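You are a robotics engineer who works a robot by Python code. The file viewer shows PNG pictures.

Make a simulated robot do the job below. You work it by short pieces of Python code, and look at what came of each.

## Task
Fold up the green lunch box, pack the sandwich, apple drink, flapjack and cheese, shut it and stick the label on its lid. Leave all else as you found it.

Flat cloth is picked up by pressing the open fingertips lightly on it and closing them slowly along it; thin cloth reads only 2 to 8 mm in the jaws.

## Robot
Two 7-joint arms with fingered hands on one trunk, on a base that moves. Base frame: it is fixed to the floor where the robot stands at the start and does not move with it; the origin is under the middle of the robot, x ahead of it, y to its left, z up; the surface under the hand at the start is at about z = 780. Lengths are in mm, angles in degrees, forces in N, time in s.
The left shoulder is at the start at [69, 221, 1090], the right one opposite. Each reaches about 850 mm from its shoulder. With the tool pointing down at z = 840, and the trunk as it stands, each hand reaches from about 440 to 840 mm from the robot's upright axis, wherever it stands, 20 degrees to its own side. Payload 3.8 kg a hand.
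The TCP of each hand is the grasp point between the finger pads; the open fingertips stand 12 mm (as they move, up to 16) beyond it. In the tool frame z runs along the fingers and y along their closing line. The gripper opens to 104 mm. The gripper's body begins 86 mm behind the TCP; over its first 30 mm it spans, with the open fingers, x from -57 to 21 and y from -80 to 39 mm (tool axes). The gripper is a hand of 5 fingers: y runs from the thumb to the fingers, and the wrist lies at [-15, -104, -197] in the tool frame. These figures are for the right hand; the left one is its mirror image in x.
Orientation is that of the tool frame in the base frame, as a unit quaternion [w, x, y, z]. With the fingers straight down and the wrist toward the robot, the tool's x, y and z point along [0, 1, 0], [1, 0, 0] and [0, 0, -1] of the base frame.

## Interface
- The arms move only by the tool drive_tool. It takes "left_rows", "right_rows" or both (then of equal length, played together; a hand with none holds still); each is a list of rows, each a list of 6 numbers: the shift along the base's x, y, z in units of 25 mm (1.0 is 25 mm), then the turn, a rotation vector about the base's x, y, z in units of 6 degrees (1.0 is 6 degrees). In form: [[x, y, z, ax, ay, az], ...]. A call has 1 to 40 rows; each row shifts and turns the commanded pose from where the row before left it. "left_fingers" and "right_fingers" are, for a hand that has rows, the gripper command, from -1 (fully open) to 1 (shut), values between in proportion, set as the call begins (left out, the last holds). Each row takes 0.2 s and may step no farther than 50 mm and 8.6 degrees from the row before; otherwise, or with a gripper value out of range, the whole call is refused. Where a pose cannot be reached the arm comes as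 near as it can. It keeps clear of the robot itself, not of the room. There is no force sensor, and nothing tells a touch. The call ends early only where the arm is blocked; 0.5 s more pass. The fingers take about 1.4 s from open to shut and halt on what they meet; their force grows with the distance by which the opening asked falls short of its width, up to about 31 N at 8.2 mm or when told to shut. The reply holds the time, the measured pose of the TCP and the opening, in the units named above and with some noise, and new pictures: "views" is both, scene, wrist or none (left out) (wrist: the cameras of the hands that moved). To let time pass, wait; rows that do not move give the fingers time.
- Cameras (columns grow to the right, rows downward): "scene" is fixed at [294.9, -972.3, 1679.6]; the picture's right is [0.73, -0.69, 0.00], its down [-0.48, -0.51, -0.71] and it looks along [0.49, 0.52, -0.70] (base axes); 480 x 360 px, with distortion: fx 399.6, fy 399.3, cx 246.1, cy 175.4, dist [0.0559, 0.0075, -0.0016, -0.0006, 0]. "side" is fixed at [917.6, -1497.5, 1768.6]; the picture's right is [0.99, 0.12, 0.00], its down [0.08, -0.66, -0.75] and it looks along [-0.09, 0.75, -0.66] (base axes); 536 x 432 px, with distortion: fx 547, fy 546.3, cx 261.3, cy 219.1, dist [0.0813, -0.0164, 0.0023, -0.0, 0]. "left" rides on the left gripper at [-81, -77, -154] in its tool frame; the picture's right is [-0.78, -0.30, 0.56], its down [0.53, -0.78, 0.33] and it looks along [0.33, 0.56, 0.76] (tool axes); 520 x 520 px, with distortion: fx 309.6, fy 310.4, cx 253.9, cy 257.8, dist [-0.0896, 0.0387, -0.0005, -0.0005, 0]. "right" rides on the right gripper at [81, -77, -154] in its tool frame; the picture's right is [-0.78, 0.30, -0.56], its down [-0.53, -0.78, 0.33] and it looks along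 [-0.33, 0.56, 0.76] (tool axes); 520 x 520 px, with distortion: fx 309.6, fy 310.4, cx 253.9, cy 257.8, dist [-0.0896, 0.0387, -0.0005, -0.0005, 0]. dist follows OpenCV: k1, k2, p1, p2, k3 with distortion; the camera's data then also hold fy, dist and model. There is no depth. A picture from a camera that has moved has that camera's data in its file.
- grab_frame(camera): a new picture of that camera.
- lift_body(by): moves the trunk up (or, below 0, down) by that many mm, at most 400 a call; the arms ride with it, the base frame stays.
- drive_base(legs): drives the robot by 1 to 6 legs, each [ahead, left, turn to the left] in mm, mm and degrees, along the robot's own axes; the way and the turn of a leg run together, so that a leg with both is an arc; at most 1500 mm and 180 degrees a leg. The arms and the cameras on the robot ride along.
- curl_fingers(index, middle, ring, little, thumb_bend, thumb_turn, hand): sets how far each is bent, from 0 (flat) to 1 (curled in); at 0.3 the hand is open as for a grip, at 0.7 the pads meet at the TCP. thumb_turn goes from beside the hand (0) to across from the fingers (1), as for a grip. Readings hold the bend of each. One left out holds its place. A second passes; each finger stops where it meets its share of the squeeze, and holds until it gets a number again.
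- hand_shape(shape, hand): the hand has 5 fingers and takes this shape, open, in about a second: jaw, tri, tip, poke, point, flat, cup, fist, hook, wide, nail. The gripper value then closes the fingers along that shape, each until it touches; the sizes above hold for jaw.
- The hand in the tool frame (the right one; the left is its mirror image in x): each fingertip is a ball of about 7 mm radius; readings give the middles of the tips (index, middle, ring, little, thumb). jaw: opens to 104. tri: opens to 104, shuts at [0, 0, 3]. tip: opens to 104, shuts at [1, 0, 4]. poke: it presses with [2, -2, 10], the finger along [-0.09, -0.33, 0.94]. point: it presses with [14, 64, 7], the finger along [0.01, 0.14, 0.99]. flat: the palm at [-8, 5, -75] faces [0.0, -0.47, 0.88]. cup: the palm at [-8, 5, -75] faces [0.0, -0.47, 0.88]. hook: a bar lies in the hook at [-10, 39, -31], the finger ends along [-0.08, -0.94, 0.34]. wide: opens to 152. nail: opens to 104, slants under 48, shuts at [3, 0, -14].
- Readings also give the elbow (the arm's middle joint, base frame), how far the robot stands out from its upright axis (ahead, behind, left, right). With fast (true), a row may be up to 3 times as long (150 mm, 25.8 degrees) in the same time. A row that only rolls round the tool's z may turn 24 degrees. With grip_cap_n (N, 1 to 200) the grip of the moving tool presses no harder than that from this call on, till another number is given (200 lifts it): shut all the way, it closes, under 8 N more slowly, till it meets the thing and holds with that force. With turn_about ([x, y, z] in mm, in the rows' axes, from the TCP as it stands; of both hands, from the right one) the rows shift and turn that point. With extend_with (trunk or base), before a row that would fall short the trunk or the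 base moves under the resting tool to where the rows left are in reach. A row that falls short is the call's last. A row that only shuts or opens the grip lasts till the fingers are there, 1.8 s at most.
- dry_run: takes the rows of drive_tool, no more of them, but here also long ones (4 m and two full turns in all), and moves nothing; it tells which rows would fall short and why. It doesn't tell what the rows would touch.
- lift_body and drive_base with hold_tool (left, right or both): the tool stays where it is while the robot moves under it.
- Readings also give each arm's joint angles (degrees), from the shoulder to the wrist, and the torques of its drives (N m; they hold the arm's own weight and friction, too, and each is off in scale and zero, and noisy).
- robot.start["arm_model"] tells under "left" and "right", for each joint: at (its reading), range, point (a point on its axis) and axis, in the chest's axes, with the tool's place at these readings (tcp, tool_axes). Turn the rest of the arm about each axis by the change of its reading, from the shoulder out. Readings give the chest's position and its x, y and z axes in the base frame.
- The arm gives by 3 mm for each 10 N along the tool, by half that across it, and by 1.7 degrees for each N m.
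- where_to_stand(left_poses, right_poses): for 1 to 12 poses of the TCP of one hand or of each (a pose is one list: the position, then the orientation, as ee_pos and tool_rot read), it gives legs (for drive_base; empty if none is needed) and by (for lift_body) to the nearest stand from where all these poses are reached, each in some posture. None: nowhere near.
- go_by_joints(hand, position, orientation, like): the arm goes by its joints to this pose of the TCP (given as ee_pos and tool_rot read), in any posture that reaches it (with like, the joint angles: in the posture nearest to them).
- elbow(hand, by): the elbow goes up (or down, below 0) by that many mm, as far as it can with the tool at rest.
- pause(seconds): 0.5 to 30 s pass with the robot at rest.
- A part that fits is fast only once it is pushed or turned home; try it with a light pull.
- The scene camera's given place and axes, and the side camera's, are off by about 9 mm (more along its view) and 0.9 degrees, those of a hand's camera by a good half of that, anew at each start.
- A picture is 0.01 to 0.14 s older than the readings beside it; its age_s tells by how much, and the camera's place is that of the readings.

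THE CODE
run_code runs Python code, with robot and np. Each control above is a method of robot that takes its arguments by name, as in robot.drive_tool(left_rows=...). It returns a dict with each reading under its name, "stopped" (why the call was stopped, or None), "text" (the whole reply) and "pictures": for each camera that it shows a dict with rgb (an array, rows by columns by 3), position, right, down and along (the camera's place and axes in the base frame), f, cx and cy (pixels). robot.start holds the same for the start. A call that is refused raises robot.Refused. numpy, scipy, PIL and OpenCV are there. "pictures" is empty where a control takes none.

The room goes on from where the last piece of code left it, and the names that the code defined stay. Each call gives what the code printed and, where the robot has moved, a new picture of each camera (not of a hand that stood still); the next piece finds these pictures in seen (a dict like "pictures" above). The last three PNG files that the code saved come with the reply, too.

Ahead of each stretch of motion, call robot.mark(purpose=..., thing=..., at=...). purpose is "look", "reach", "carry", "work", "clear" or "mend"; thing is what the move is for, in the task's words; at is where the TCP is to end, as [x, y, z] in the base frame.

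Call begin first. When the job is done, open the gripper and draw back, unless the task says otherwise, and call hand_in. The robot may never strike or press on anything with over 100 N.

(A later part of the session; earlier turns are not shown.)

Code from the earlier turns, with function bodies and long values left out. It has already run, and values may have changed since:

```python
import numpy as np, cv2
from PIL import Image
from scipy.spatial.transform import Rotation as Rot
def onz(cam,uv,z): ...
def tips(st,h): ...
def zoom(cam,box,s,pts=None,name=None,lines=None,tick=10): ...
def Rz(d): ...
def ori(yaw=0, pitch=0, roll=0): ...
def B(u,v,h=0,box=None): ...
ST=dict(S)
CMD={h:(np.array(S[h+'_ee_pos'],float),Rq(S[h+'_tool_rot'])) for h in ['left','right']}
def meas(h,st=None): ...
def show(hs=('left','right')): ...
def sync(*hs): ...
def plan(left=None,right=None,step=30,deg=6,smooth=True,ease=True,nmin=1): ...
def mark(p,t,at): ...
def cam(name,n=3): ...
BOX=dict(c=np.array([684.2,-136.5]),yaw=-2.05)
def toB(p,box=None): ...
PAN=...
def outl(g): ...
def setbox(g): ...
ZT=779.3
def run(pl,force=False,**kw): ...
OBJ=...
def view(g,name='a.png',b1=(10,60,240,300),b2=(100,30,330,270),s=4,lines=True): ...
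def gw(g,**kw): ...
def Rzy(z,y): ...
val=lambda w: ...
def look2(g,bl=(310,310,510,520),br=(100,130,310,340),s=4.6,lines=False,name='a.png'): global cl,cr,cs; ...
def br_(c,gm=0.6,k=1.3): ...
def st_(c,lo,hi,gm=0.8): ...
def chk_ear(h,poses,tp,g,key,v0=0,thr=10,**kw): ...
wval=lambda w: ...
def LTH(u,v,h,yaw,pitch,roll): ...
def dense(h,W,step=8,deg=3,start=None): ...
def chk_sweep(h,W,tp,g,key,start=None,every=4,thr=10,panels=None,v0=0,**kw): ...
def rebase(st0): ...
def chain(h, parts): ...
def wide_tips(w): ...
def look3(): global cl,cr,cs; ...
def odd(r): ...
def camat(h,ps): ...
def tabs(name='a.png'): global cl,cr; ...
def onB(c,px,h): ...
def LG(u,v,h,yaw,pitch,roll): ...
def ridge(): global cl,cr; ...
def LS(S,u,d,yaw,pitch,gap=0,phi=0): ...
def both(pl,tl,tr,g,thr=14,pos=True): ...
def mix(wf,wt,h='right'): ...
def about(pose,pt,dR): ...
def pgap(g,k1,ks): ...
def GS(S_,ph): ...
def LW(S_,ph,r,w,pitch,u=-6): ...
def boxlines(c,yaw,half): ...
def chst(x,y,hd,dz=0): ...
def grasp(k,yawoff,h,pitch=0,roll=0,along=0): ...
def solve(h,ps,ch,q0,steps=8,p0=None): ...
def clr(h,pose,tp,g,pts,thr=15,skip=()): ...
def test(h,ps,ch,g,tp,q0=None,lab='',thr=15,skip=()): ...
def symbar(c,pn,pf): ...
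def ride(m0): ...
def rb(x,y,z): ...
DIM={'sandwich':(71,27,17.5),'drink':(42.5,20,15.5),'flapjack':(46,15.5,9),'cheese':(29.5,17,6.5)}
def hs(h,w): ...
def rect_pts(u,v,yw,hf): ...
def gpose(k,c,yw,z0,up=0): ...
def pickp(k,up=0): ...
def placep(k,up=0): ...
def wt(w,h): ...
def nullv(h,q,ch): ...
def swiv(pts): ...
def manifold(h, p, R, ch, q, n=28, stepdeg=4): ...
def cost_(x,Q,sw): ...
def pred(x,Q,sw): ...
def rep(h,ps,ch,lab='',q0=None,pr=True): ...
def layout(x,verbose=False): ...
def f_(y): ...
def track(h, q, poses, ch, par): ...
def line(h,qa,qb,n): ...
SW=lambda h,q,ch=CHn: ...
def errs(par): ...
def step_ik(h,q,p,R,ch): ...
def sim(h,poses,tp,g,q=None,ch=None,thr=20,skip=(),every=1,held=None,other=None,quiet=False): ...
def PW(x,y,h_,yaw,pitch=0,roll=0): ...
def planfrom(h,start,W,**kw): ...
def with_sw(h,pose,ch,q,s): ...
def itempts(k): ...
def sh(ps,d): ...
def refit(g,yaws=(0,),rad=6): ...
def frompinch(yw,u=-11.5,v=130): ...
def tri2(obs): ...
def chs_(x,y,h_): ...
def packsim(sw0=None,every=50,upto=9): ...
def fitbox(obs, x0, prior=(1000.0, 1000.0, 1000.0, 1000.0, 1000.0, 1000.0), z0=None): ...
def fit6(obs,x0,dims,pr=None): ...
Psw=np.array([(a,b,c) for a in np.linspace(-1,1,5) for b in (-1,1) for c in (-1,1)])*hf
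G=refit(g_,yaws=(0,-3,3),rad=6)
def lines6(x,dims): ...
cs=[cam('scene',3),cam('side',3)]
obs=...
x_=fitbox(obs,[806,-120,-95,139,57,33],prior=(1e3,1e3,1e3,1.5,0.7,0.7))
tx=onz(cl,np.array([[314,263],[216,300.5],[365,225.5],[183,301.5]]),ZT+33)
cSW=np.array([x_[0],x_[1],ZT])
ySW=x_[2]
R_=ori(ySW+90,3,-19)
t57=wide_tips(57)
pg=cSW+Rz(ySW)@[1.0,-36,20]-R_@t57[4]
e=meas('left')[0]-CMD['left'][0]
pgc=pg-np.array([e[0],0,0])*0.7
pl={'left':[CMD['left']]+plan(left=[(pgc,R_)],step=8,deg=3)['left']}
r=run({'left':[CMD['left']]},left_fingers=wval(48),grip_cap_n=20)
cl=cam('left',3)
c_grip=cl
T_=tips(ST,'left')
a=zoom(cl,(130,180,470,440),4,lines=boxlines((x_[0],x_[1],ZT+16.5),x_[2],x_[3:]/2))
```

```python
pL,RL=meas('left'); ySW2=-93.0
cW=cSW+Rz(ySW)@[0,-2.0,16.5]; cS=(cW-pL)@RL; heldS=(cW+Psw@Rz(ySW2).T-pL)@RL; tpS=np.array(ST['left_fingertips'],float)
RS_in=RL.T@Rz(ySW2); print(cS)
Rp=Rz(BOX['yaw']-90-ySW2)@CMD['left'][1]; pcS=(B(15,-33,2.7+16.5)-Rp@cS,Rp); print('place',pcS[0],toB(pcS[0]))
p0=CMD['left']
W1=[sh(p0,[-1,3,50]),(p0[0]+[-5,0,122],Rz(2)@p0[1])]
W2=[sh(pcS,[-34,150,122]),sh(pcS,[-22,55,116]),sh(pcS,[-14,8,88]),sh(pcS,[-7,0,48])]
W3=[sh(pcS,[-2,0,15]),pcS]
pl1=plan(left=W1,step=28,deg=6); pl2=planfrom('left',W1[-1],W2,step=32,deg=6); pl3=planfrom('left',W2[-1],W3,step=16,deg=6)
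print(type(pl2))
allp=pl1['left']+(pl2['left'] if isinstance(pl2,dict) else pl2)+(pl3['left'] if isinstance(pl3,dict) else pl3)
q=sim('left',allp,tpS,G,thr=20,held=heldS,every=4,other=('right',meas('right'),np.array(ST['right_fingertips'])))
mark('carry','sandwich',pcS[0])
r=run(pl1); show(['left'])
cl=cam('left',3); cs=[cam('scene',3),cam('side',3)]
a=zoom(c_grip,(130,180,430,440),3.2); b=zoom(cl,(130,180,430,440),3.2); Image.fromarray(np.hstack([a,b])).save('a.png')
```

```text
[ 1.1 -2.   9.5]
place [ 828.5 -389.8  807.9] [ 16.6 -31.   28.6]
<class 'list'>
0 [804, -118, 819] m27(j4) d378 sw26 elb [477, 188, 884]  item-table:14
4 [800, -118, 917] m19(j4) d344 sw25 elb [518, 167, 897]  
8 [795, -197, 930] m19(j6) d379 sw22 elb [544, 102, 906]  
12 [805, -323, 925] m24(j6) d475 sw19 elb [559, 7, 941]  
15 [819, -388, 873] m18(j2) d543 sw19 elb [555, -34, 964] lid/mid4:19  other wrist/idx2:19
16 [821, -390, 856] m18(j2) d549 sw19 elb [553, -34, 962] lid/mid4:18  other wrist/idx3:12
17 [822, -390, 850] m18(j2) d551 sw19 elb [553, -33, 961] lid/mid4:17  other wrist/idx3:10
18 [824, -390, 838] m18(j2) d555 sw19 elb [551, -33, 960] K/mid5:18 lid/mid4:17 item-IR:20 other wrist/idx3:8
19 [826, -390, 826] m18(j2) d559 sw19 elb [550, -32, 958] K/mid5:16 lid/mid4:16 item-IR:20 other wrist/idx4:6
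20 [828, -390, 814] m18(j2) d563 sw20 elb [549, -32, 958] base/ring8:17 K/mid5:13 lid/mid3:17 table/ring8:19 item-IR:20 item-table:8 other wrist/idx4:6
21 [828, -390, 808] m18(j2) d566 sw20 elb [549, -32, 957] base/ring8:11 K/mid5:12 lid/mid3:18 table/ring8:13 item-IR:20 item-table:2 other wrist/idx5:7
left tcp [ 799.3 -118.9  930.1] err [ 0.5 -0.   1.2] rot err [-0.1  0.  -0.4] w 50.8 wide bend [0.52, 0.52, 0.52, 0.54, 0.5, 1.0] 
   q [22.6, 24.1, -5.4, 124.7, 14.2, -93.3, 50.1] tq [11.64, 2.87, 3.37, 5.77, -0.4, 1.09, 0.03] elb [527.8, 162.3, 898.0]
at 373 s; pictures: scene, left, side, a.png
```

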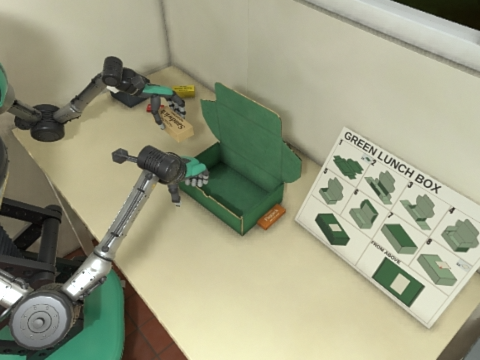

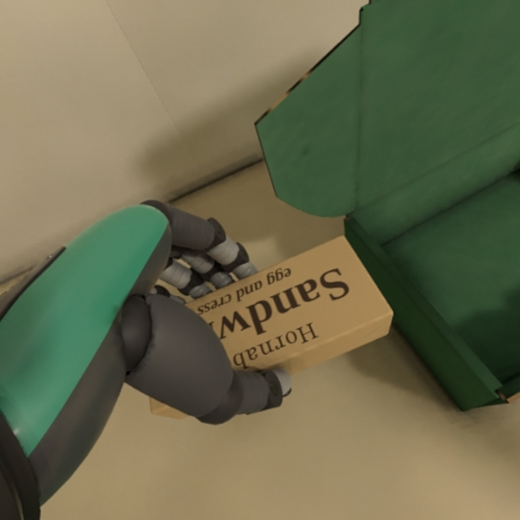

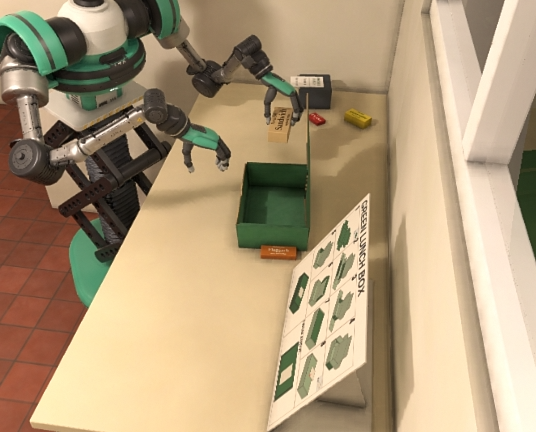

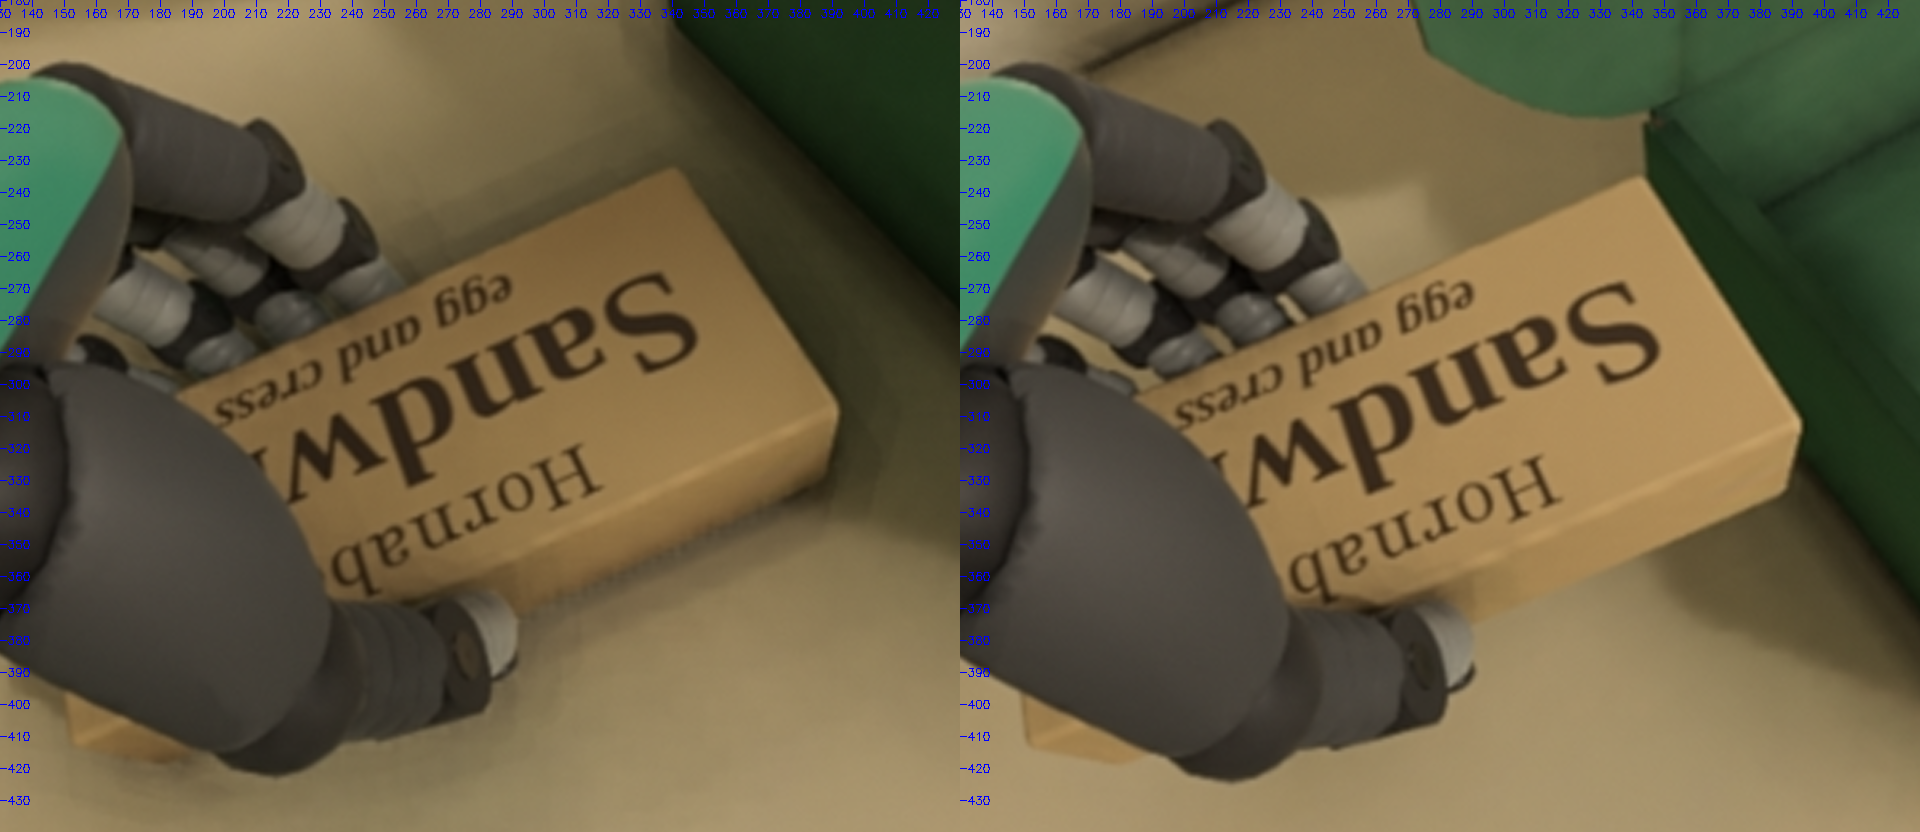

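```python
sync('right') if False else None
WR=[(np.array([592,-505,955.]),ori(-8,0,0))]
W2=[sh(pcS,[-34,150,122]),sh(pcS,[-22,55,116]),sh(pcS,[-14,8,88]),sh(pcS,[-7,0,48])]
pl2=plan(left=W2,right=WR,step=32,deg=6); n=len(pl2['left']); print(n)
# the right hand is done after 60 % of the rows
pr_=plan(right=WR,step=22,deg=6)['right']; pl2['right']=pr_+[pr_[-1]]*(n-len(pr_))
tR=np.array(ST['right_fingertips'],float)
q=sim('left',pl2['left'],tpS,G,thr=20,held=heldS,every=4,other=('right',pl2['right'],tR))
q=sim('right',pl2['right'],tR,G,thr=30,every=4)
mark('carry','sandwich',pcS[0])
r=run(pl2); show()
cl=cam('left',3); cs=[cam('scene',3),cam('side',3)]
pL,RL=meas('left'); xs=np.r_[pL+RL@cS,np.degrees(Rot.from_matrix(RL@RS_in).as_rotvec())]
a=zoom(cl,(0,0,520,520),2,lines=outl(G)+lines6(xs,(69.5,27.5,16.5)),tick=50); Image.fromarray(a).save('a.png')
view(G,'b.png',b1=(150,60,350,260),b2=(190,80,390,280),s=4.5)
```

```text
11
0 [797, -135, 929] m20(j4) d347 sw24 elb [531, 152, 900]  
4 [795, -260, 930] m19(j6) d422 sw21 elb [555, 54, 919]  
8 [814, -379, 900] m19(j2) d528 sw20 elb [559, -30, 963]  
9 [819, -388, 873] m18(j2) d543 sw20 elb [556, -34, 963] lid/mid4:19 
10 [821, -390, 856] m18(j2) d549 sw20 elb [554, -33, 961] lid/mid4:18 
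0 [628, -405, 956] m31(j6) d428 sw49 elb [251, -506, 1003] 
4 [606, -466, 955] m32(j6) d408 sw51 elb [210, -519, 1006] 
8 [592, -505, 955] m32(j6) d402 sw53 elb [190, -524, 1009] 
10 [592, -505, 955] m32(j6) d402 sw53 elb [190, -524, 1009] 
left tcp [ 821.4 -387.6  855. ] err [-0.1  2.2 -0.9] rot err [-0.1  0.2 -0.3] w 50.8 wide bend [0.52, 0.52, 0.52, 0.54, 0.5, 1.0] 
   q [58.1, 3.7, -46.8, 68.1, 2.8, -75.9, 81.6] tq [18.18, -3.05, 4.41, 6.07, -0.91, 0.75, 0.03] elb [588.2, -9.7, 982.5]
right tcp [ 593.4 -506.7  953.7] err [ 1.4 -1.7 -1.3] rot err [-0.3 -0.4 -0.4] w 55.6 jaw bend [0.49, 0.48, 0.49, 0.48, 0.49, 1.0] 
   q [47.6, 47.2, -28.1, 110.6, 53.9, -81.7, 15.2] tq [13.77, 3.52, 7.42, 2.98, -0.2, 0.83, 0.0] elb [187.5, -523.1, 1008.0]
at 375 s; pictures: scene, right, left, side, a.png, b.png
```

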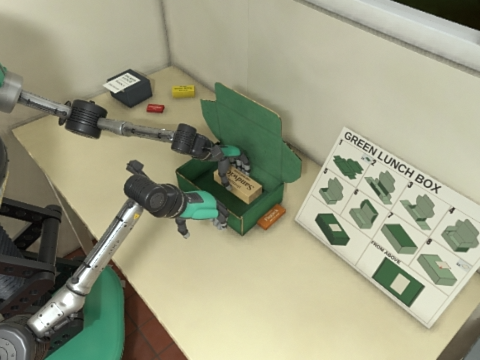

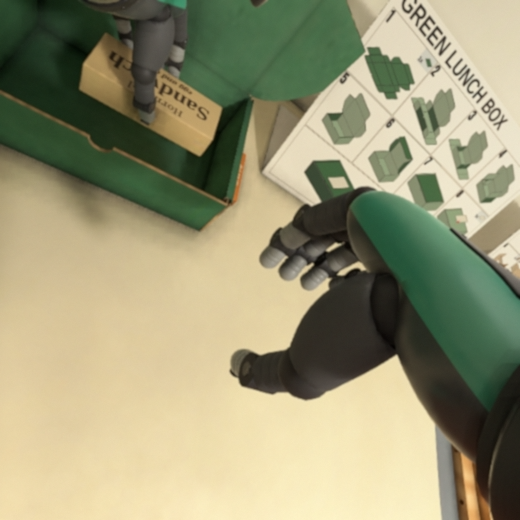

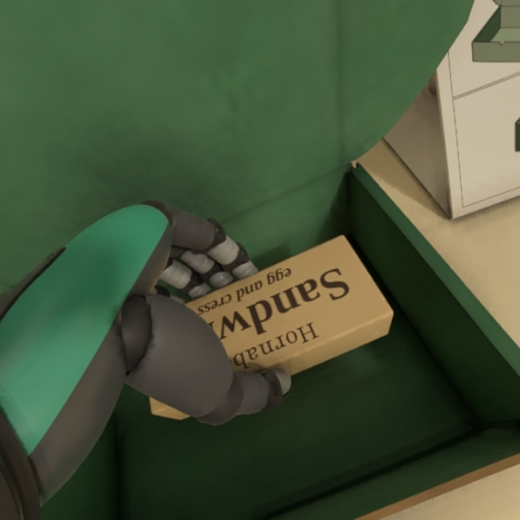

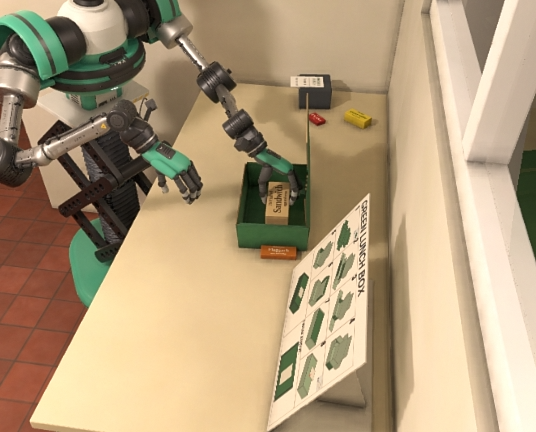

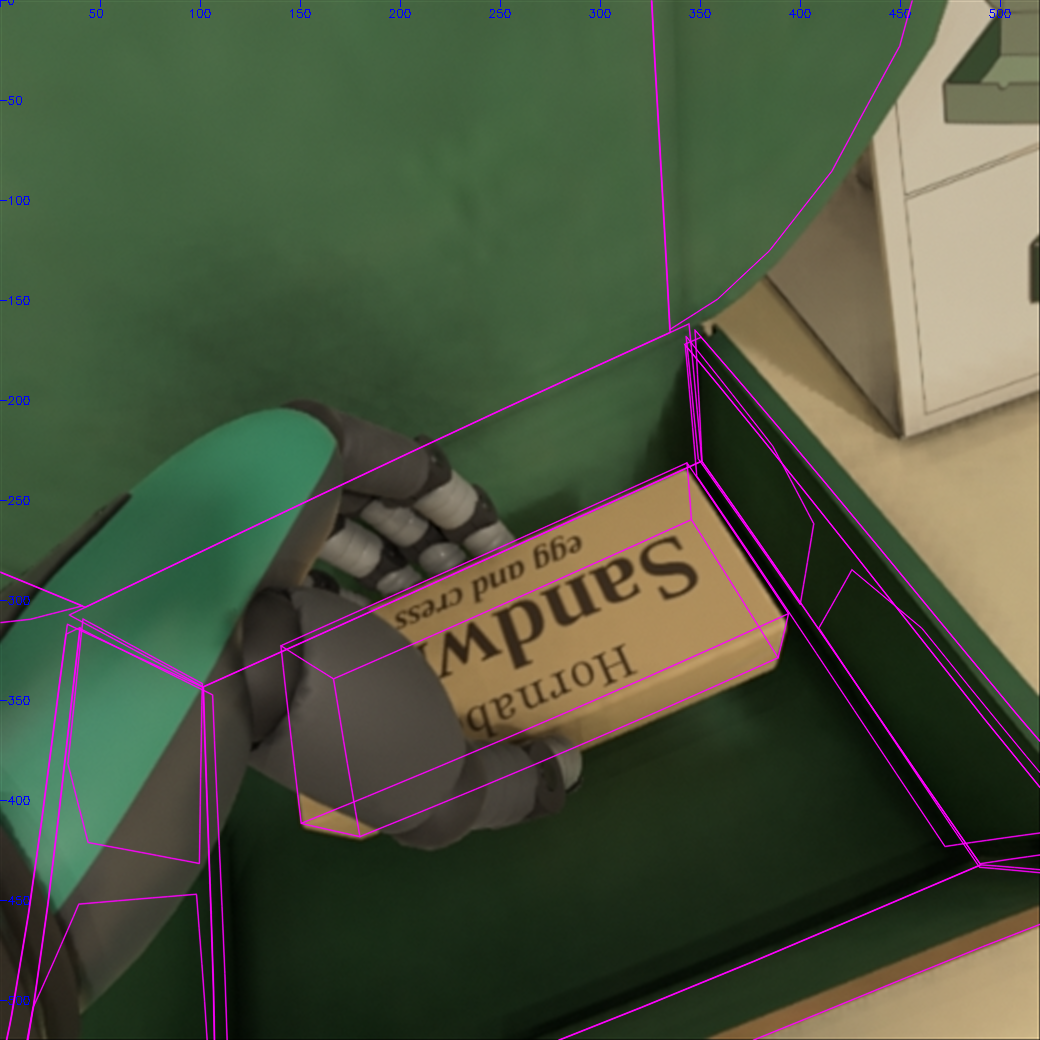

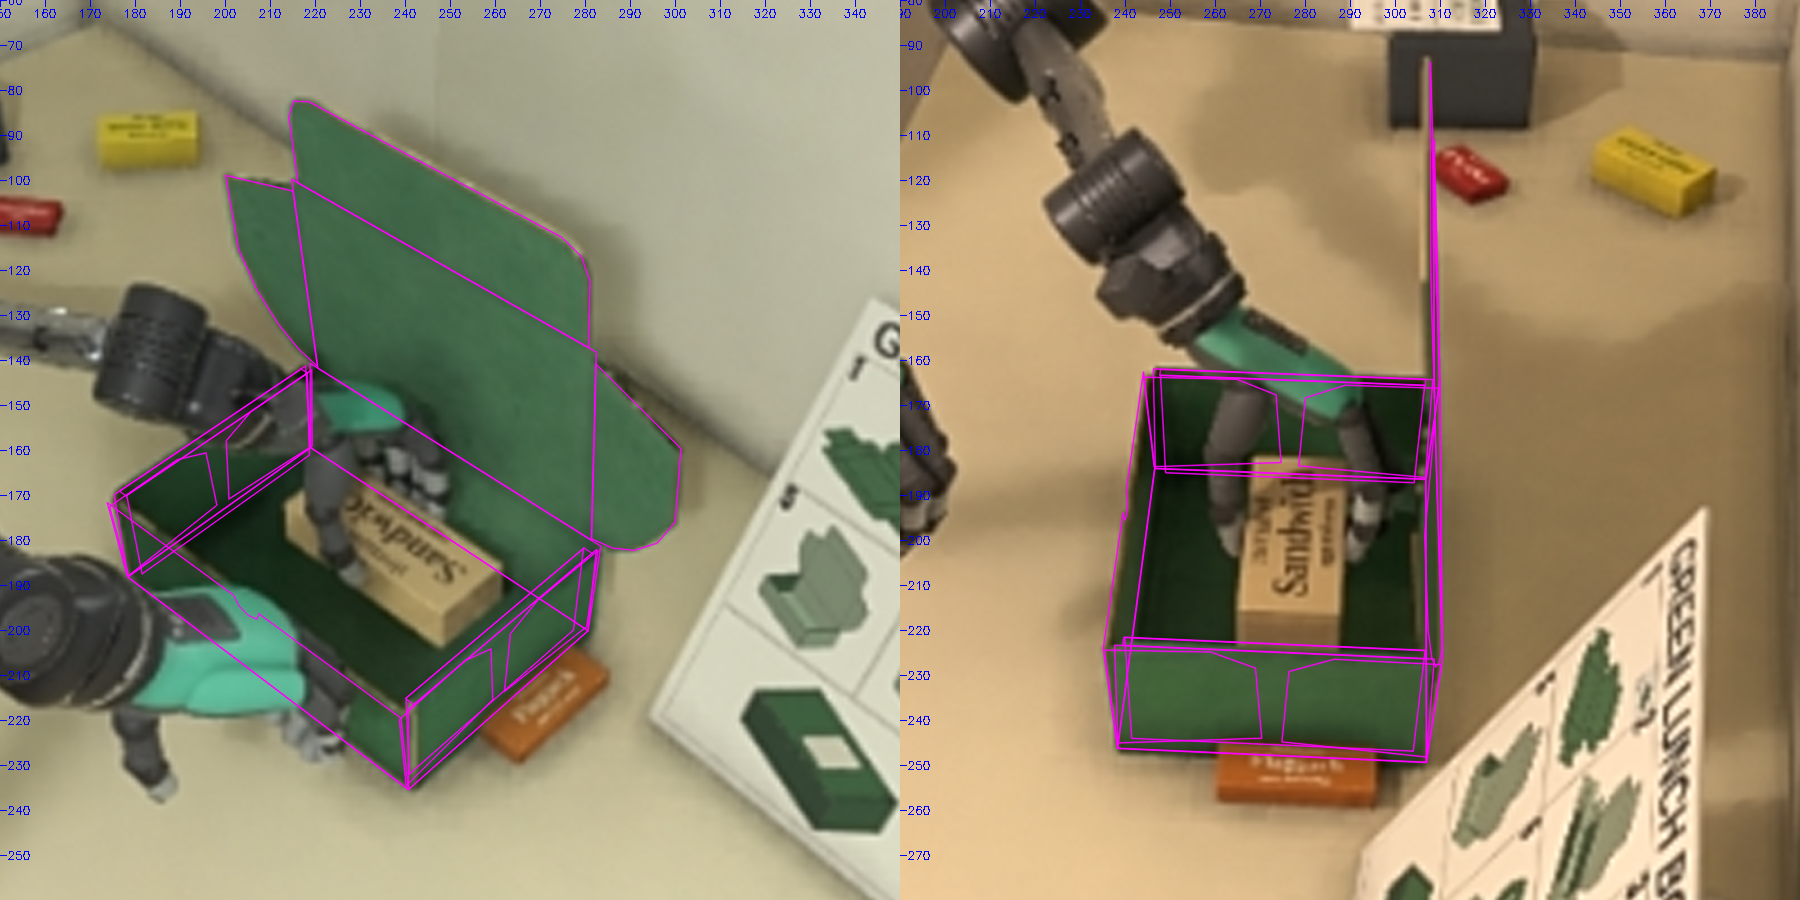

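```python
pcS2=sh(pcS,Rz(4)@[2,-6,0.8])
pl=plan(left=[sh(pcS2,[-3,1,18]),pcS2],step=15,deg=6)
sim('left',pl['left'],tpS,G,thr=14,held=heldS,every=4)
mark('carry','sandwich',pcS2[0])
r=run(pl); show(['left'])
mark('clear','sandwich',pcS2[0])
r=run({'left':[CMD['left']]},left_fingers=wval(67)); show(['left'])
cl=cam('left',3); cs=[cam('scene',3),cam('side',3)]
pL,RL=meas('left'); xs=np.r_[pL+RL@cS,np.degrees(Rot.from_matrix(RL@RS_in).as_rotvec())]
a=zoom(cl,(0,0,520,520),2,lines=outl(G)+lines6(xs,(69.5,27.5,16.5)),tick=50); Image.fromarray(a).save('a.png')
print(PAN)
```

```text
0 [823, -391, 850] m25(j2) d552 sw37 elb [588, -15, 983]  
3 [830, -395, 815] m24(j2) d568 sw37 elb [582, -21, 981] K/mid5:11 item-IR:14 item-table:9
4 [831, -396, 809] m23(j2) d571 sw37 elb [581, -22, 980] base/ring8:11 K/mid5:10 item-IR:14 item-table:3
left tcp [ 831.5 -394.1  809.4] err [0.6 1.5 0.7] rot err [-0.2  0.2 -0.5] w 50.8 wide bend [0.52, 0.52, 0.52, 0.54, 0.5, 1.0] 
   q [57.6, 1.0, -47.4, 58.1, 0.8, -67.5, 83.0] tq [16.61, -2.02, 3.33, 5.09, -0.62, 0.46, -0.1] elb [581.6, -22.5, 977.4]
left tcp [ 832.6 -394.3  806.7] err [ 1.7  1.3 -2. ] rot err [-0.1  0.2 -0.3] w 67.6 wide bend [0.44, 0.45, 0.44, 0.45, 0.44, 0.99] 
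   q [57.5, 1.1, -47.5, 58.1, 0.7, -67.5, 83.0] tq [17.96, -3.47, 3.26, 5.74, -0.64, 0.47, -0.03] elb [581.0, -22.1, 979.3]
{'base': (None, None, None, [(-87.8, -130.6), (87.8, -130.6), (87.8, 130.6), (-87.8, 130.6)]), 'F': ('base', (-87.8, 0), (0, 1), [(-87.8, 130.6), (-164.3, 130.6), (-164.3, 11.3), (-156.3, 8), (-153.3, 0), (-156.3, -8), (-164.3, -11.3), (-164.3, -130.6), (-87.8, -130.6)]), 'K': ('base', (87.8, 0), (0, -1), [(87.8, -130.6), (166.5, -130.6), (166.5, 130.6), (87.8, 130.6)]), 'lid': ('K', (166.5, 0), (0, -1), [(166.5, -123.0), (332.5, -123.0), (332.5, 123.0), (166.5, 123.0)]), 'tuck': ('lid', (332.5, 0), (0, -1), [(332.5, -117.3), (383, -117.3), (397, -111), (403, -97), (403, 97), (397, 111), (383, 117.3), (332.5, 117.3)]), 'eFL': ('F', (0, 129), (1, 0), [(-90.5, 129), (-91.5, 211.5), (-145.2, 211.5), (-158, 187.5), (-161.5, 129)]), 'eKL': ('K', (0, 129), (1, 0), [(90.5, 129), (91.5, 211.5), (145.8, 211.5), (158, 187.5), (161.5, 129)]), 'dL': ('lid', (0, 123.0), (1, 0), [(168, 123.0), (174, 141), (187, 159), (209, 177), (239, 189.5), (302.3, 189.5), (323, 123.0)]), 'SL': ('base', (0, 130.6), (1, 0), [(-87.5, 130.6), (-87.5, 209.5), (87.5, 209.5), (87.5, 130.6)]), 'tL': ('SL', (0, 209.5), (1, 0), [(-83, 209.5), (-83, 216.0), (83, 216.0), (83, 209.5)]), 'IL': ('tL', (0, 216.0), (1, 0), [(-82.5, 216.0), (-80.2, 293), (80.2, 293), (82.5, 216.0)]), 'eFR': ('F', (0, -129), (-1, 0), [(-90.5, -129), (-91.5, -211.5), (-145.2, -211.5), (-158, -187.5), (-161.5, -129)]), 'eKR': ('K', (0, -129), (-1, 0), [(90.5, -129), (91.5, -211.5), (145.8, -211.5), (158, -187.5), (161.5, -129)]), 'dR': ('lid', (0, -123.0), (-1, 0), [(168, -123.0), (174, -141), (187, -159), (209, -177), (239, -189.5), (302.3, -189.5), (323, -123.0)]), 'SR': ('base', (0, -130.6), (-1, 0), [(-87.5, -130.6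), (-87.5, -209.5), (87.5, -209.5), (87.5, -130.6)]), 'tR': ('SR', (0, -209.5), (-1, 0), [(-83, -209.5), (-83, -216.0), (83, -216.0), (83, -209.5)]), 'IR': ('tR', (0, -216.0), (-1, 0), [(-82.5, -216.0), (-80.2, -293), (80.2, -293), (82.5, -216.0)])}
at 378 s; pictures: scene, left, side, a.png
```

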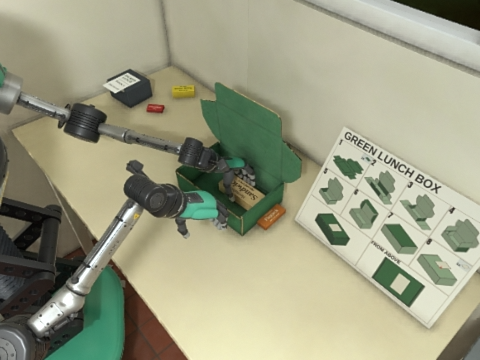

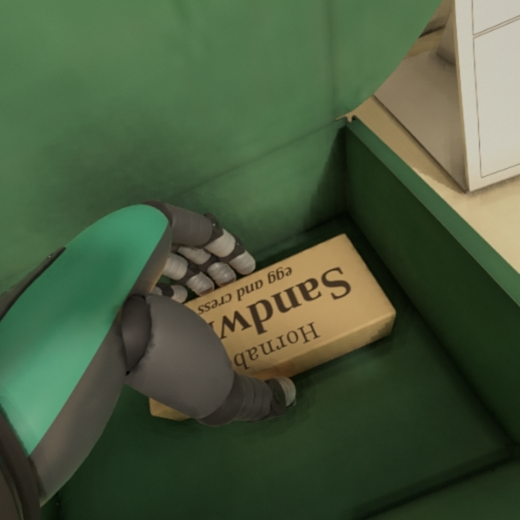

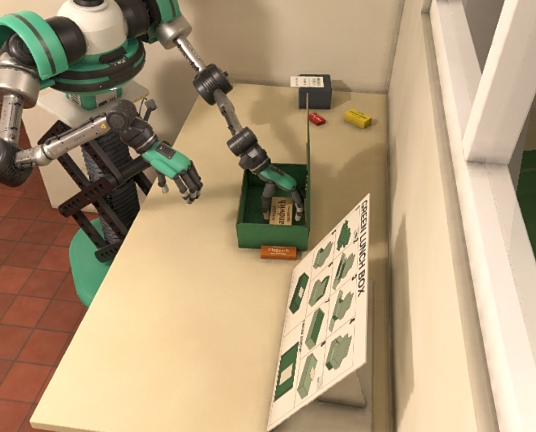

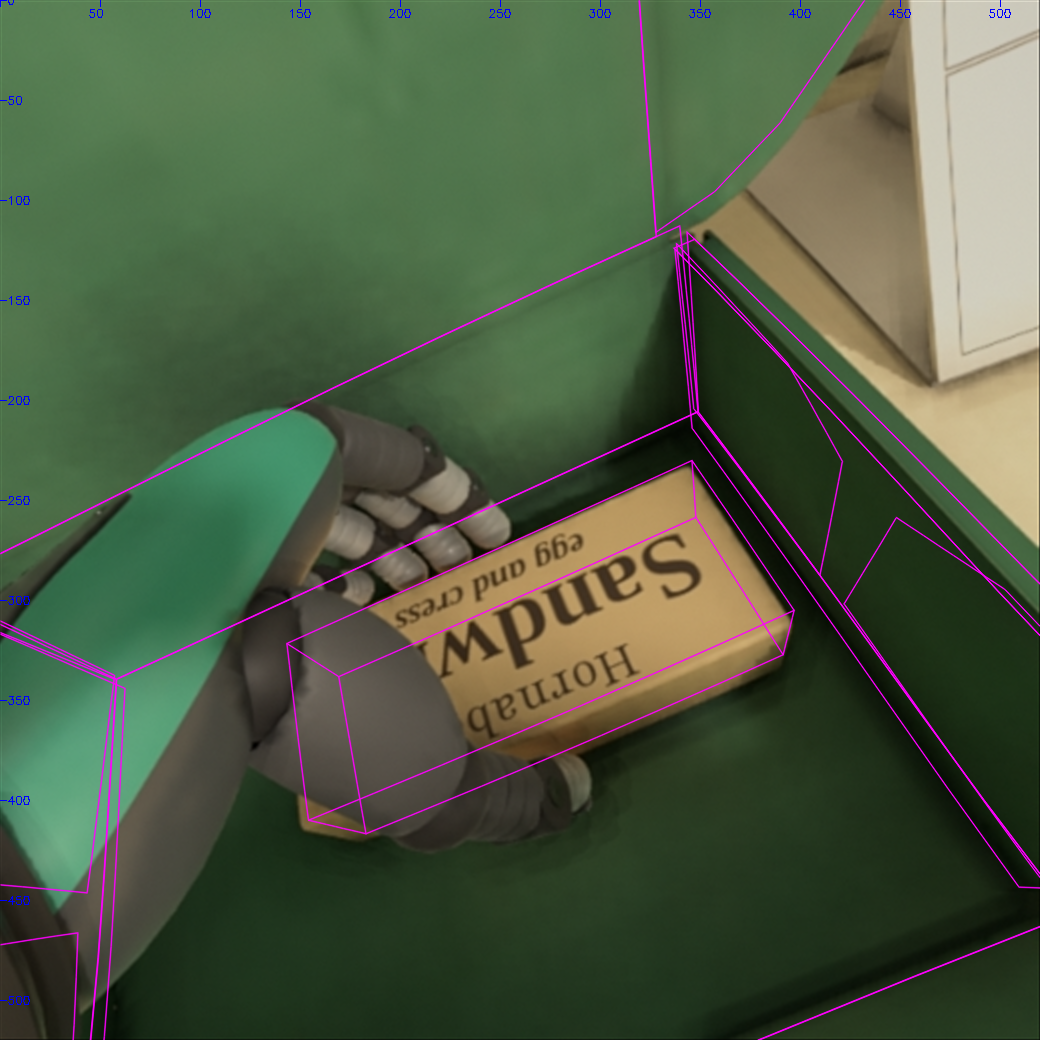

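```python
G=gw(G,y=-363.0); setbox(G)
IN={'sandwich':(20.0,-33.5,-90)}
def upd_items():
    for k,(u,v,yw) in IN.items():
        c=B(u,v,2.7+DIM[k][2]); OBJ[k]=(tuple(c),yw+BOX['yaw'],DIM[k])
upd_items()
tL=np.array(ST['left_fingertips'],float); print(tL)
Rh=ori(BOX['yaw']-6,3,-8)
pC=B(14,123-8,58)-Rh@tL[3]; print('contact tcp',toB(pC),np.round(toB(pC+tL@Rh.T),1))
p0=CMD['left']
W1=[sh(p0,Rz(4)@[-4,0,30]),(B(-8,0,68),ori(BOX['yaw']-2,3,-14)),(B(toB(pC)[0],45,58),Rh),(pC,Rh)]
dP=np.array([-16,212,0.])
pl1=plan(left=W1,step=24,deg=6)
q=sim('left',pl1['left'],tL,G,thr=14,every=3)
pl2=planfrom('left',W1[-1],[sh(W1[-1],dP)],step=24,deg=6)
gs=[gw(G,x=G['x']+(p[0]-pC[0]),y=G['y']+(p[1]-pC[1])) for p,_ in pl2]
q=sim('left',pl2,tL,gs,q=q,thr=14,every=3,skip=('sandwich',))
G2=gs[-1]; e_=pl2[-1]
W3=[sh(e_,[0,-8,25]),(e_[0]+[4,0,66],ori(-8,5,-4)),PW(880,135,120,-25,5),pickp('drink',65)]
pl3=planfrom('left',e_,W3,step=35,deg=7)
q=sim('left',pl3,[wide_tips(67+min(1,max(0,i-2)/4)*45) for i in range(len(pl3))],G2,q=q,thr=20,every=3,skip=('sandwich',))
```

```text
[[ -6.3  40.    4.3]
 [ 11.2  40.3   4.2]
 [ 28.7  41.1   0.2]
 [ 41.9  41.3 -11.9]
 [ -0.1 -42.4   3. ]]
contact tcp [-30.9  76.   49.9] [[  8.3  65.3  48.6]
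 [ 10.4  82.5  46.3]
 [ 12.9 100.3  47.9]
 [ 14.  115.   58. ]
 [-73.   79.6  44.8]]
0 [830, -396, 823] m24(j2) d566 sw37 elb [583, -22, 981] K/mid5:7 lid/mid4:8 sandwich/mid8:3
1 [826, -396, 840] m24(j2) d560 sw37 elb [585, -21, 983] K/mid5:12 lid/mid5:11 sandwich/ring8:12
3 [799, -359, 847] m29(j2) d525 sw38 elb [587, 6, 968] 
4 [785, -341, 843] m27(j6) d508 sw39 elb [587, 21, 960] F/th6:8
5 [776, -321, 838] m25(j6) d494 sw40 elb [588, 37, 954] F/th6:0
6 [774, -300, 832] m25(j6) d478 sw40 elb [588, 58, 947] F/th6:-1 SL/lit5:13 IL/lit5:7
7 [774, -289, 829] m25(j6) d470 sw41 elb [588, 69, 944] F/th5:-1 SL/lit5:1 IL/lit5:-4
0 [773, -278, 829] m24(j6) d461 sw41 elb [587, 80, 941] F/th5:-1 SL/lit5:1 IL/lit5:-4
1 [771, -254, 829] m24(j6) d442 sw42 elb [587, 103, 938] F/th5:-1 SL/lit5:1 IL/lit5:-4
2 [769, -230, 829] m24(j6) d424 sw44 elb [585, 127, 937] F/th5:-1 SL/lit5:1 IL/lit5:-4
3 [767, -207, 829] m24(j6) d407 sw45 elb [582, 150, 937] F/th5:-1 SL/lit5:1 IL/lit5:-4
4 [766, -183, 829] m24(j6) d390 sw47 elb [579, 174, 940] F/th5:-1 SL/lit5:1 IL/lit5:-4
5 [764, -160, 829] m25(j6) d374 sw49 elb [574, 198, 944] F/th5:-1 SL/lit5:1 IL/lit5:-4
6 [762, -136, 829] m23(j4) d359 sw52 elb [569, 222, 951] F/th5:-1 SL/lit5:1 IL/lit5:-4
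7 [760, -113, 829] m20(j4) d345 sw55 elb [564, 247, 961] F/th5:-1 SL/lit5:1 IL/lit5:-4
8 [759, -89, 829] m17(j4) d332 sw59 elb [558, 271, 975] F/th5:-1 SL/lit5:1 IL/lit5:-4
9 [758, -77, 829] m15(j4) d326 sw61 elb [555, 283, 984] F/th5:-1 SL/lit5:1 IL/lit5:-4
0 [758, -84, 845] m15(j4) d323 sw60 elb [560, 276, 982] F/th6:4 SL/lit7:11 IL/lit7:5
3 [773, -48, 897] m10(j4) d303 sw70 elb [566, 313, 1036] 
4 [786, -15, 898] m11(j4) d305 sw83 elb [557, 345, 1096] lid/mid5:16 dL/mid5:15 wallL/elbow:8
5 [801, 24, 898] m13(j4) d314 sw114 elb [554, 340, 1230] dL/ring6:-6 wallL/elbow:12
6 [820, 63, 899] m17(j4) d332 sw123 elb [539, 336, 1266] dL/idx4:-9 wallL/elbow:17
9 [883, 136, 899] m16(j2) d410 sw147 elb [560, 281, 1318] 
12 [974, 149, 880] m8(j2) d516 sw171 elb [634, 200, 1282] 
14 [1030, 151, 863] m7(j2) d580 sw-180 elb [665, 175, 1216]
at 378 s; pictures: none, as the robot has not moved
```

```python
def trial(yaw,roll,pitch,w,fi,uc,hc,dP,over,pr=True,q0=None):
    tp=wide_tips(w); tp[:,2]-=2.8
    Rh=ori(BOX['yaw']+yaw,pitch,roll); pC=B(uc,123-8.5,hc)-Rh@tp[fi]; b=toB(pC); print('== contact tcp',np.round(b),np.round(toB(pC+tp@Rh.T)).tolist())
    p0=CMD['left']
    if over: W1=[sh(p0,Rz(4)@[-5,0,36]),(B(0,10,90),ori(BOX['yaw']+yaw*0.3,3,-12)),(B(b[0],b[1]-40,108),ori(BOX['yaw']+yaw*0.85,pitch,roll)),(B(b[0],b[1]-14,92),Rh),(B(b[0],b[1]-8,b[2]+4),Rh),(pC,Rh)]
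    else: W1=[sh(p0,Rz(4)@[-4,0,32]),(B(-6,0,70),ori(BOX['yaw']+yaw*0.4,3,-14)),(B(b[0],45,b[2]+6),Rh),(pC,Rh)]
    pl1=plan(left=W1,step=26,deg=7)['left']; tL_=[tL if i<2 else tp for i in range(len(pl1))]
    q=sim('left',pl1,tL_,G,thr=10,every=40,q=q0)
    pl2=planfrom('left',W1[-1],[sh(W1[-1],dP)],step=24,deg=6)
    gs=[gw(G,x=G['x']+(p[0]-pC[0]),y=G['y']+(p[1]-pC[1])) for p,_ in pl2]
    q=sim('left',pl2,tp,gs,q=q,thr=-3,every=30,skip=('sandwich',))
    e_=pl2[-1]
    W3=[sh(e_,[0,-7,22]),(e_[0]+[4,6,105+ZT-e_[0][2]],ori(min(-15,yaw+8),5,0)),PW(835,e_[0][1]+110,118,min(-25,yaw*0.8),5),PW(915,110,112,-33,5),pickp('drink',65)]
    pl3=planfrom('left',e_,W3,step=35,deg=7)
    q=sim('left',pl3,[wide_tips(w+min(1,max(0,i-2)/5)*(112-w)) for i in range(len(pl3))],gs[-1],q=q,thr=20,every=3,skip=('sandwich',))
    return pl1,pl2,pl3,gs[-1],q
t1=trial(-10,-6,3,44,3,16,60,np.array([-8,130,0.]),False)
t2=trial(-62,0,0,67,2,14,58,np.array([-8,130,0.]),True)
```

```text
== contact tcp [-20.  76.  49.] [[7.0, 65.0, 47.0], [10.0, 82.0, 44.0], [14.0, 98.0, 46.0], [16.0, 115.0, 60.0], [-49.0, 81.0, 44.0]]
0 [830, -396, 825] m24(j2) d566 sw37 elb [583, -22, 981] K/mid5:7 lid/mid4:8 sandwich/mid8:4
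6 [784, -288, 828] m27(j6) d476 sw42 elb [593, 71, 949] SL/lit5:5 IL/lit5:-1
0 [784, -277, 828] m27(j6) d468 sw43 elb [593, 81, 947] 
6 [776, -158, 828] m28(j6) d383 sw51 elb [581, 200, 951] 
0 [776, -164, 845] m25(j6) d382 sw50 elb [586, 191, 952] SL/lit7:13 IL/lit7:7
1 [777, -161, 871] m23(j6) d373 sw51 elb [596, 192, 963] IL/lit8:19
3 [792, -127, 891] m23(j4) d358 sw57 elb [598, 230, 987] SL/th8:16 IL/th8:14
4 [810, -95, 895] m22(j4) d357 sw62 elb [591, 263, 1006] lid/mid5:5 dL/ring5:3
5 [829, -60, 897] m23(j4) d362 sw68 elb [582, 295, 1032] lid/idx6:9 dL/ring2:-9
6 [844, -30, 897] m25(j4) d370 sw75 elb [573, 319, 1059] dL/idx2:-8
7 [857, 4, 897] m27(j4) d379 sw84 elb [564, 340, 1097] dL/idx1:9 wallL/elbow:13
8 [871, 38, 896] m30(j4) d392 sw98 elb [558, 350, 1154] wallL/elbow:2
9 [885, 70, 894] m34(j4) d409 sw108 elb [555, 349, 1194] wallL/elbow:4
10 [901, 96, 893] m40(j4) d430 sw111 elb [554, 348, 1200] wallL/elbow:4
11 [921, 114, 891] m46(j4) d455 sw107 elb [556, 350, 1179] wallL/elbow:2
12 [946, 128, 886] m55(j4) d486 sw92 elb [560, 347, 1121] wallL/elbow:5
15 [1030, 151, 863] m51(j4) d580 sw59 elb [615, 263, 1047] 
== contact tcp [-29. 138.  60.] [[-16.0, 100.0, 55.0], [-1.0, 107.0, 55.0], [14.0, 114.0, 58.0], [27.0, 122.0, 75.0], [-49.0, 174.0, 57.0]]
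0 [830, -396, 823] m24(j2) d566 sw37 elb [582, -22, 981] K/mid5:7 lid/mid4:9 sandwich/mid8:3
12 [772, -236, 845] m42(j4) d440 sw53 elb [616, 162, 977] SL/lit8:9 IL/lit8:2
13 [771, -227, 839] m41(j4) d436 sw54 elb [613, 172, 976] SL/lit8:-0 IL/lit8:-7
0 [770, -217, 839] m40(j4) d430 sw55 elb [611, 182, 978] IL/lit8:-7
1 [769, -195, 839] m36(j4) d417 sw57 elb [607, 204, 982] IL/lit8:-7
2 [768, -173, 839] m34(j4) d406 sw60 elb [602, 225, 988] IL/lit8:-7
3 [766, -152, 839] m31(j4) d395 sw63 elb [596, 246, 997] IL/lit8:-7
4 [765, -130, 839] m29(j4) d385 sw66 elb [590, 267, 1008] IL/lit8:-7
5 [764, -108, 839] m27(j4) d376 sw70 elb [583, 287, 1023] IL/lit8:-7
6 [763, -97, 839] m26(j4) d372 sw72 elb [580, 297, 1031] IL/lit8:-7
0 [763, -104, 855] m25(j4) d369 sw71 elb [584, 292, 1031] SL/lit8:8 IL/lit8:3
1 [766, -94, 882] m20(j4) d349 sw75 elb [577, 312, 1053] SL/ring8:15 IL/ring8:13
2 [776, -74, 890] m20(j4) d347 sw80 elb [571, 328, 1078] SL/mid8:17 IL/idx8:18
3 [794, -45, 894] m22(j4) d356 sw87 elb [564, 342, 1111] dL/lit6:12 wallL/elbow:10
4 [815, -14, 897] m26(j4) d372 sw95 elb [559, 350, 1145] dL/ring5:-5 wallL/elbow:3
5 [836, 14, 897] m30(j4) d389 sw101 elb [555, 352, 1168] dL/idx5:4 wallL/elbow:0
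6 [856, 43, 897] m33(j4) d401 sw105 elb [551, 353, 1185] wallL/elbow:-0
7 [876, 71, 895] m36(j4) d416 sw108 elb [549, 353, 1192] wallL/elbow:-0
8 [897, 96, 893] m41(j4) d434 sw108 elb [550, 353, 1188] wallL/elbow:-0
9 [922, 114, 890] m47(j4) d456 sw103 elb [555, 352, 1167] wallL/elbow:0
10 [949, 128, 885] m56(j4) d488 sw92 elb [562, 345, 1124] wallL/elbow:7
12 [1012, 148, 868] m60(j4) d561 sw68 elb [600, 289, 1057] 
13 [1030, 151, 863] m51(j4) d580 sw62 elb [615, 266, 1052]
at 378 s; pictures: none, as the robot has not moved
```

```python
Rh=ori(BOX['yaw']-3,3,-8); pC=B(21,123-11,60)-Rh@tL[3]; b=toB(pC); print(np.round(b),np.round(toB(pC+tL@Rh.T)).tolist())
p0=CMD['left']; dP=np.array([-2,152,0.])
W1=[sh(p0,Rz(4)@[-4,0,32]),(B(-4,0,70),ori(BOX['yaw']-1,3,-14)),(B(b[0],45,b[2]+6),Rh),(pC,Rh)]
pl1=plan(left=W1,step=26,deg=7)['left']
q=sim('left',pl1,tL,G,thr=14,every=40)
n=8; pl2=[sh(W1[-1],dP*f) for f in np.cumsum([0.6,1,1,1,1,1,1,0.6])/7.2]
gs=[gw(G,x=G['x']+(p[0]-pC[0]),y=G['y']+(p[1]-pC[1])) for p,_ in pl2]
q=sim('left',pl2,tL,gs,q=q,thr=-3,every=30,skip=('sandwich',))
mark('mend','green lunch box',pl2[-1][0])
r=run({'left':pl1+pl2}); show(['left'])
cl=cam('left',3); cs=[cam('scene',3),cam('side',3)]
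G=refit(gs[-1],yaws=(0,-4),rad=6); setbox(G); upd_items()
a=zoom(cl,(0,0,520,520),2,lines=outl(G),tick=50); Image.fromarray(a).save('a.png')
view(G,'b.png',b1=(110,40,310,240),b2=(190,60,390,260),s=4.5)
```

```text
[-22.  71.  52.] [[18.0, 62.0, 51.0], [19.0, 79.0, 48.0], [21.0, 97.0, 50.0], [21.0, 112.0, 60.0], [-64.0, 72.0, 47.0]]
0 [830, -396, 824] m24(j2) d566 sw37 elb [583, -22, 981] K/mid5:7 lid/mid4:8 sandwich/mid8:4
1 [826, -395, 842] m24(j2) d560 sw37 elb [585, -21, 984] K/mid5:13 lid/mid5:11
4 [787, -329, 840] m26(j6) d507 sw39 elb [588, 25, 959] F/th6:11
5 [784, -306, 834] m24(j6) d491 sw40 elb [589, 45, 951] F/th5:8 IL/lit5:11
6 [783, -294, 831] m24(j6) d482 sw40 elb [589, 57, 947] F/th5:7 SL/lit5:5 IL/lit6:-1
0 [783, -281, 831] m24(j6) d472 sw41 elb [589, 69, 945] 
7 [781, -142, 831] m25(j6) d377 sw50 elb [575, 206, 948] 
left tcp [ 786.4 -143.   830.1] err [ 5.3 -1.1 -1.1] rot err [ 0.   0.1 -0.4] w 67.7 wide bend [0.44, 0.45, 0.44, 0.45, 0.44, 0.99] 
   q [32.8, 41.6, -38.5, 115.8, 12.2, -87.8, 76.6] tq [10.56, 3.93, 5.79, 4.94, -0.62, 0.06, -0.01] elb [576.8, 209.3, 953.8]
489 edge pts, med 0.52 {'x': 803.9, 'y': -213.2, 'yaw': 1.8}
494 edge pts, med 0.51 {'x': 803.9, 'y': -213.1, 'yaw': 1.8}
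497 edge pts, med 0.5 {'x': 804.4, 'y': -213.1, 'yaw': 1.7, 'lid': 8.6}
at 381 s; pictures: scene, left, side, a.png, b.png
```

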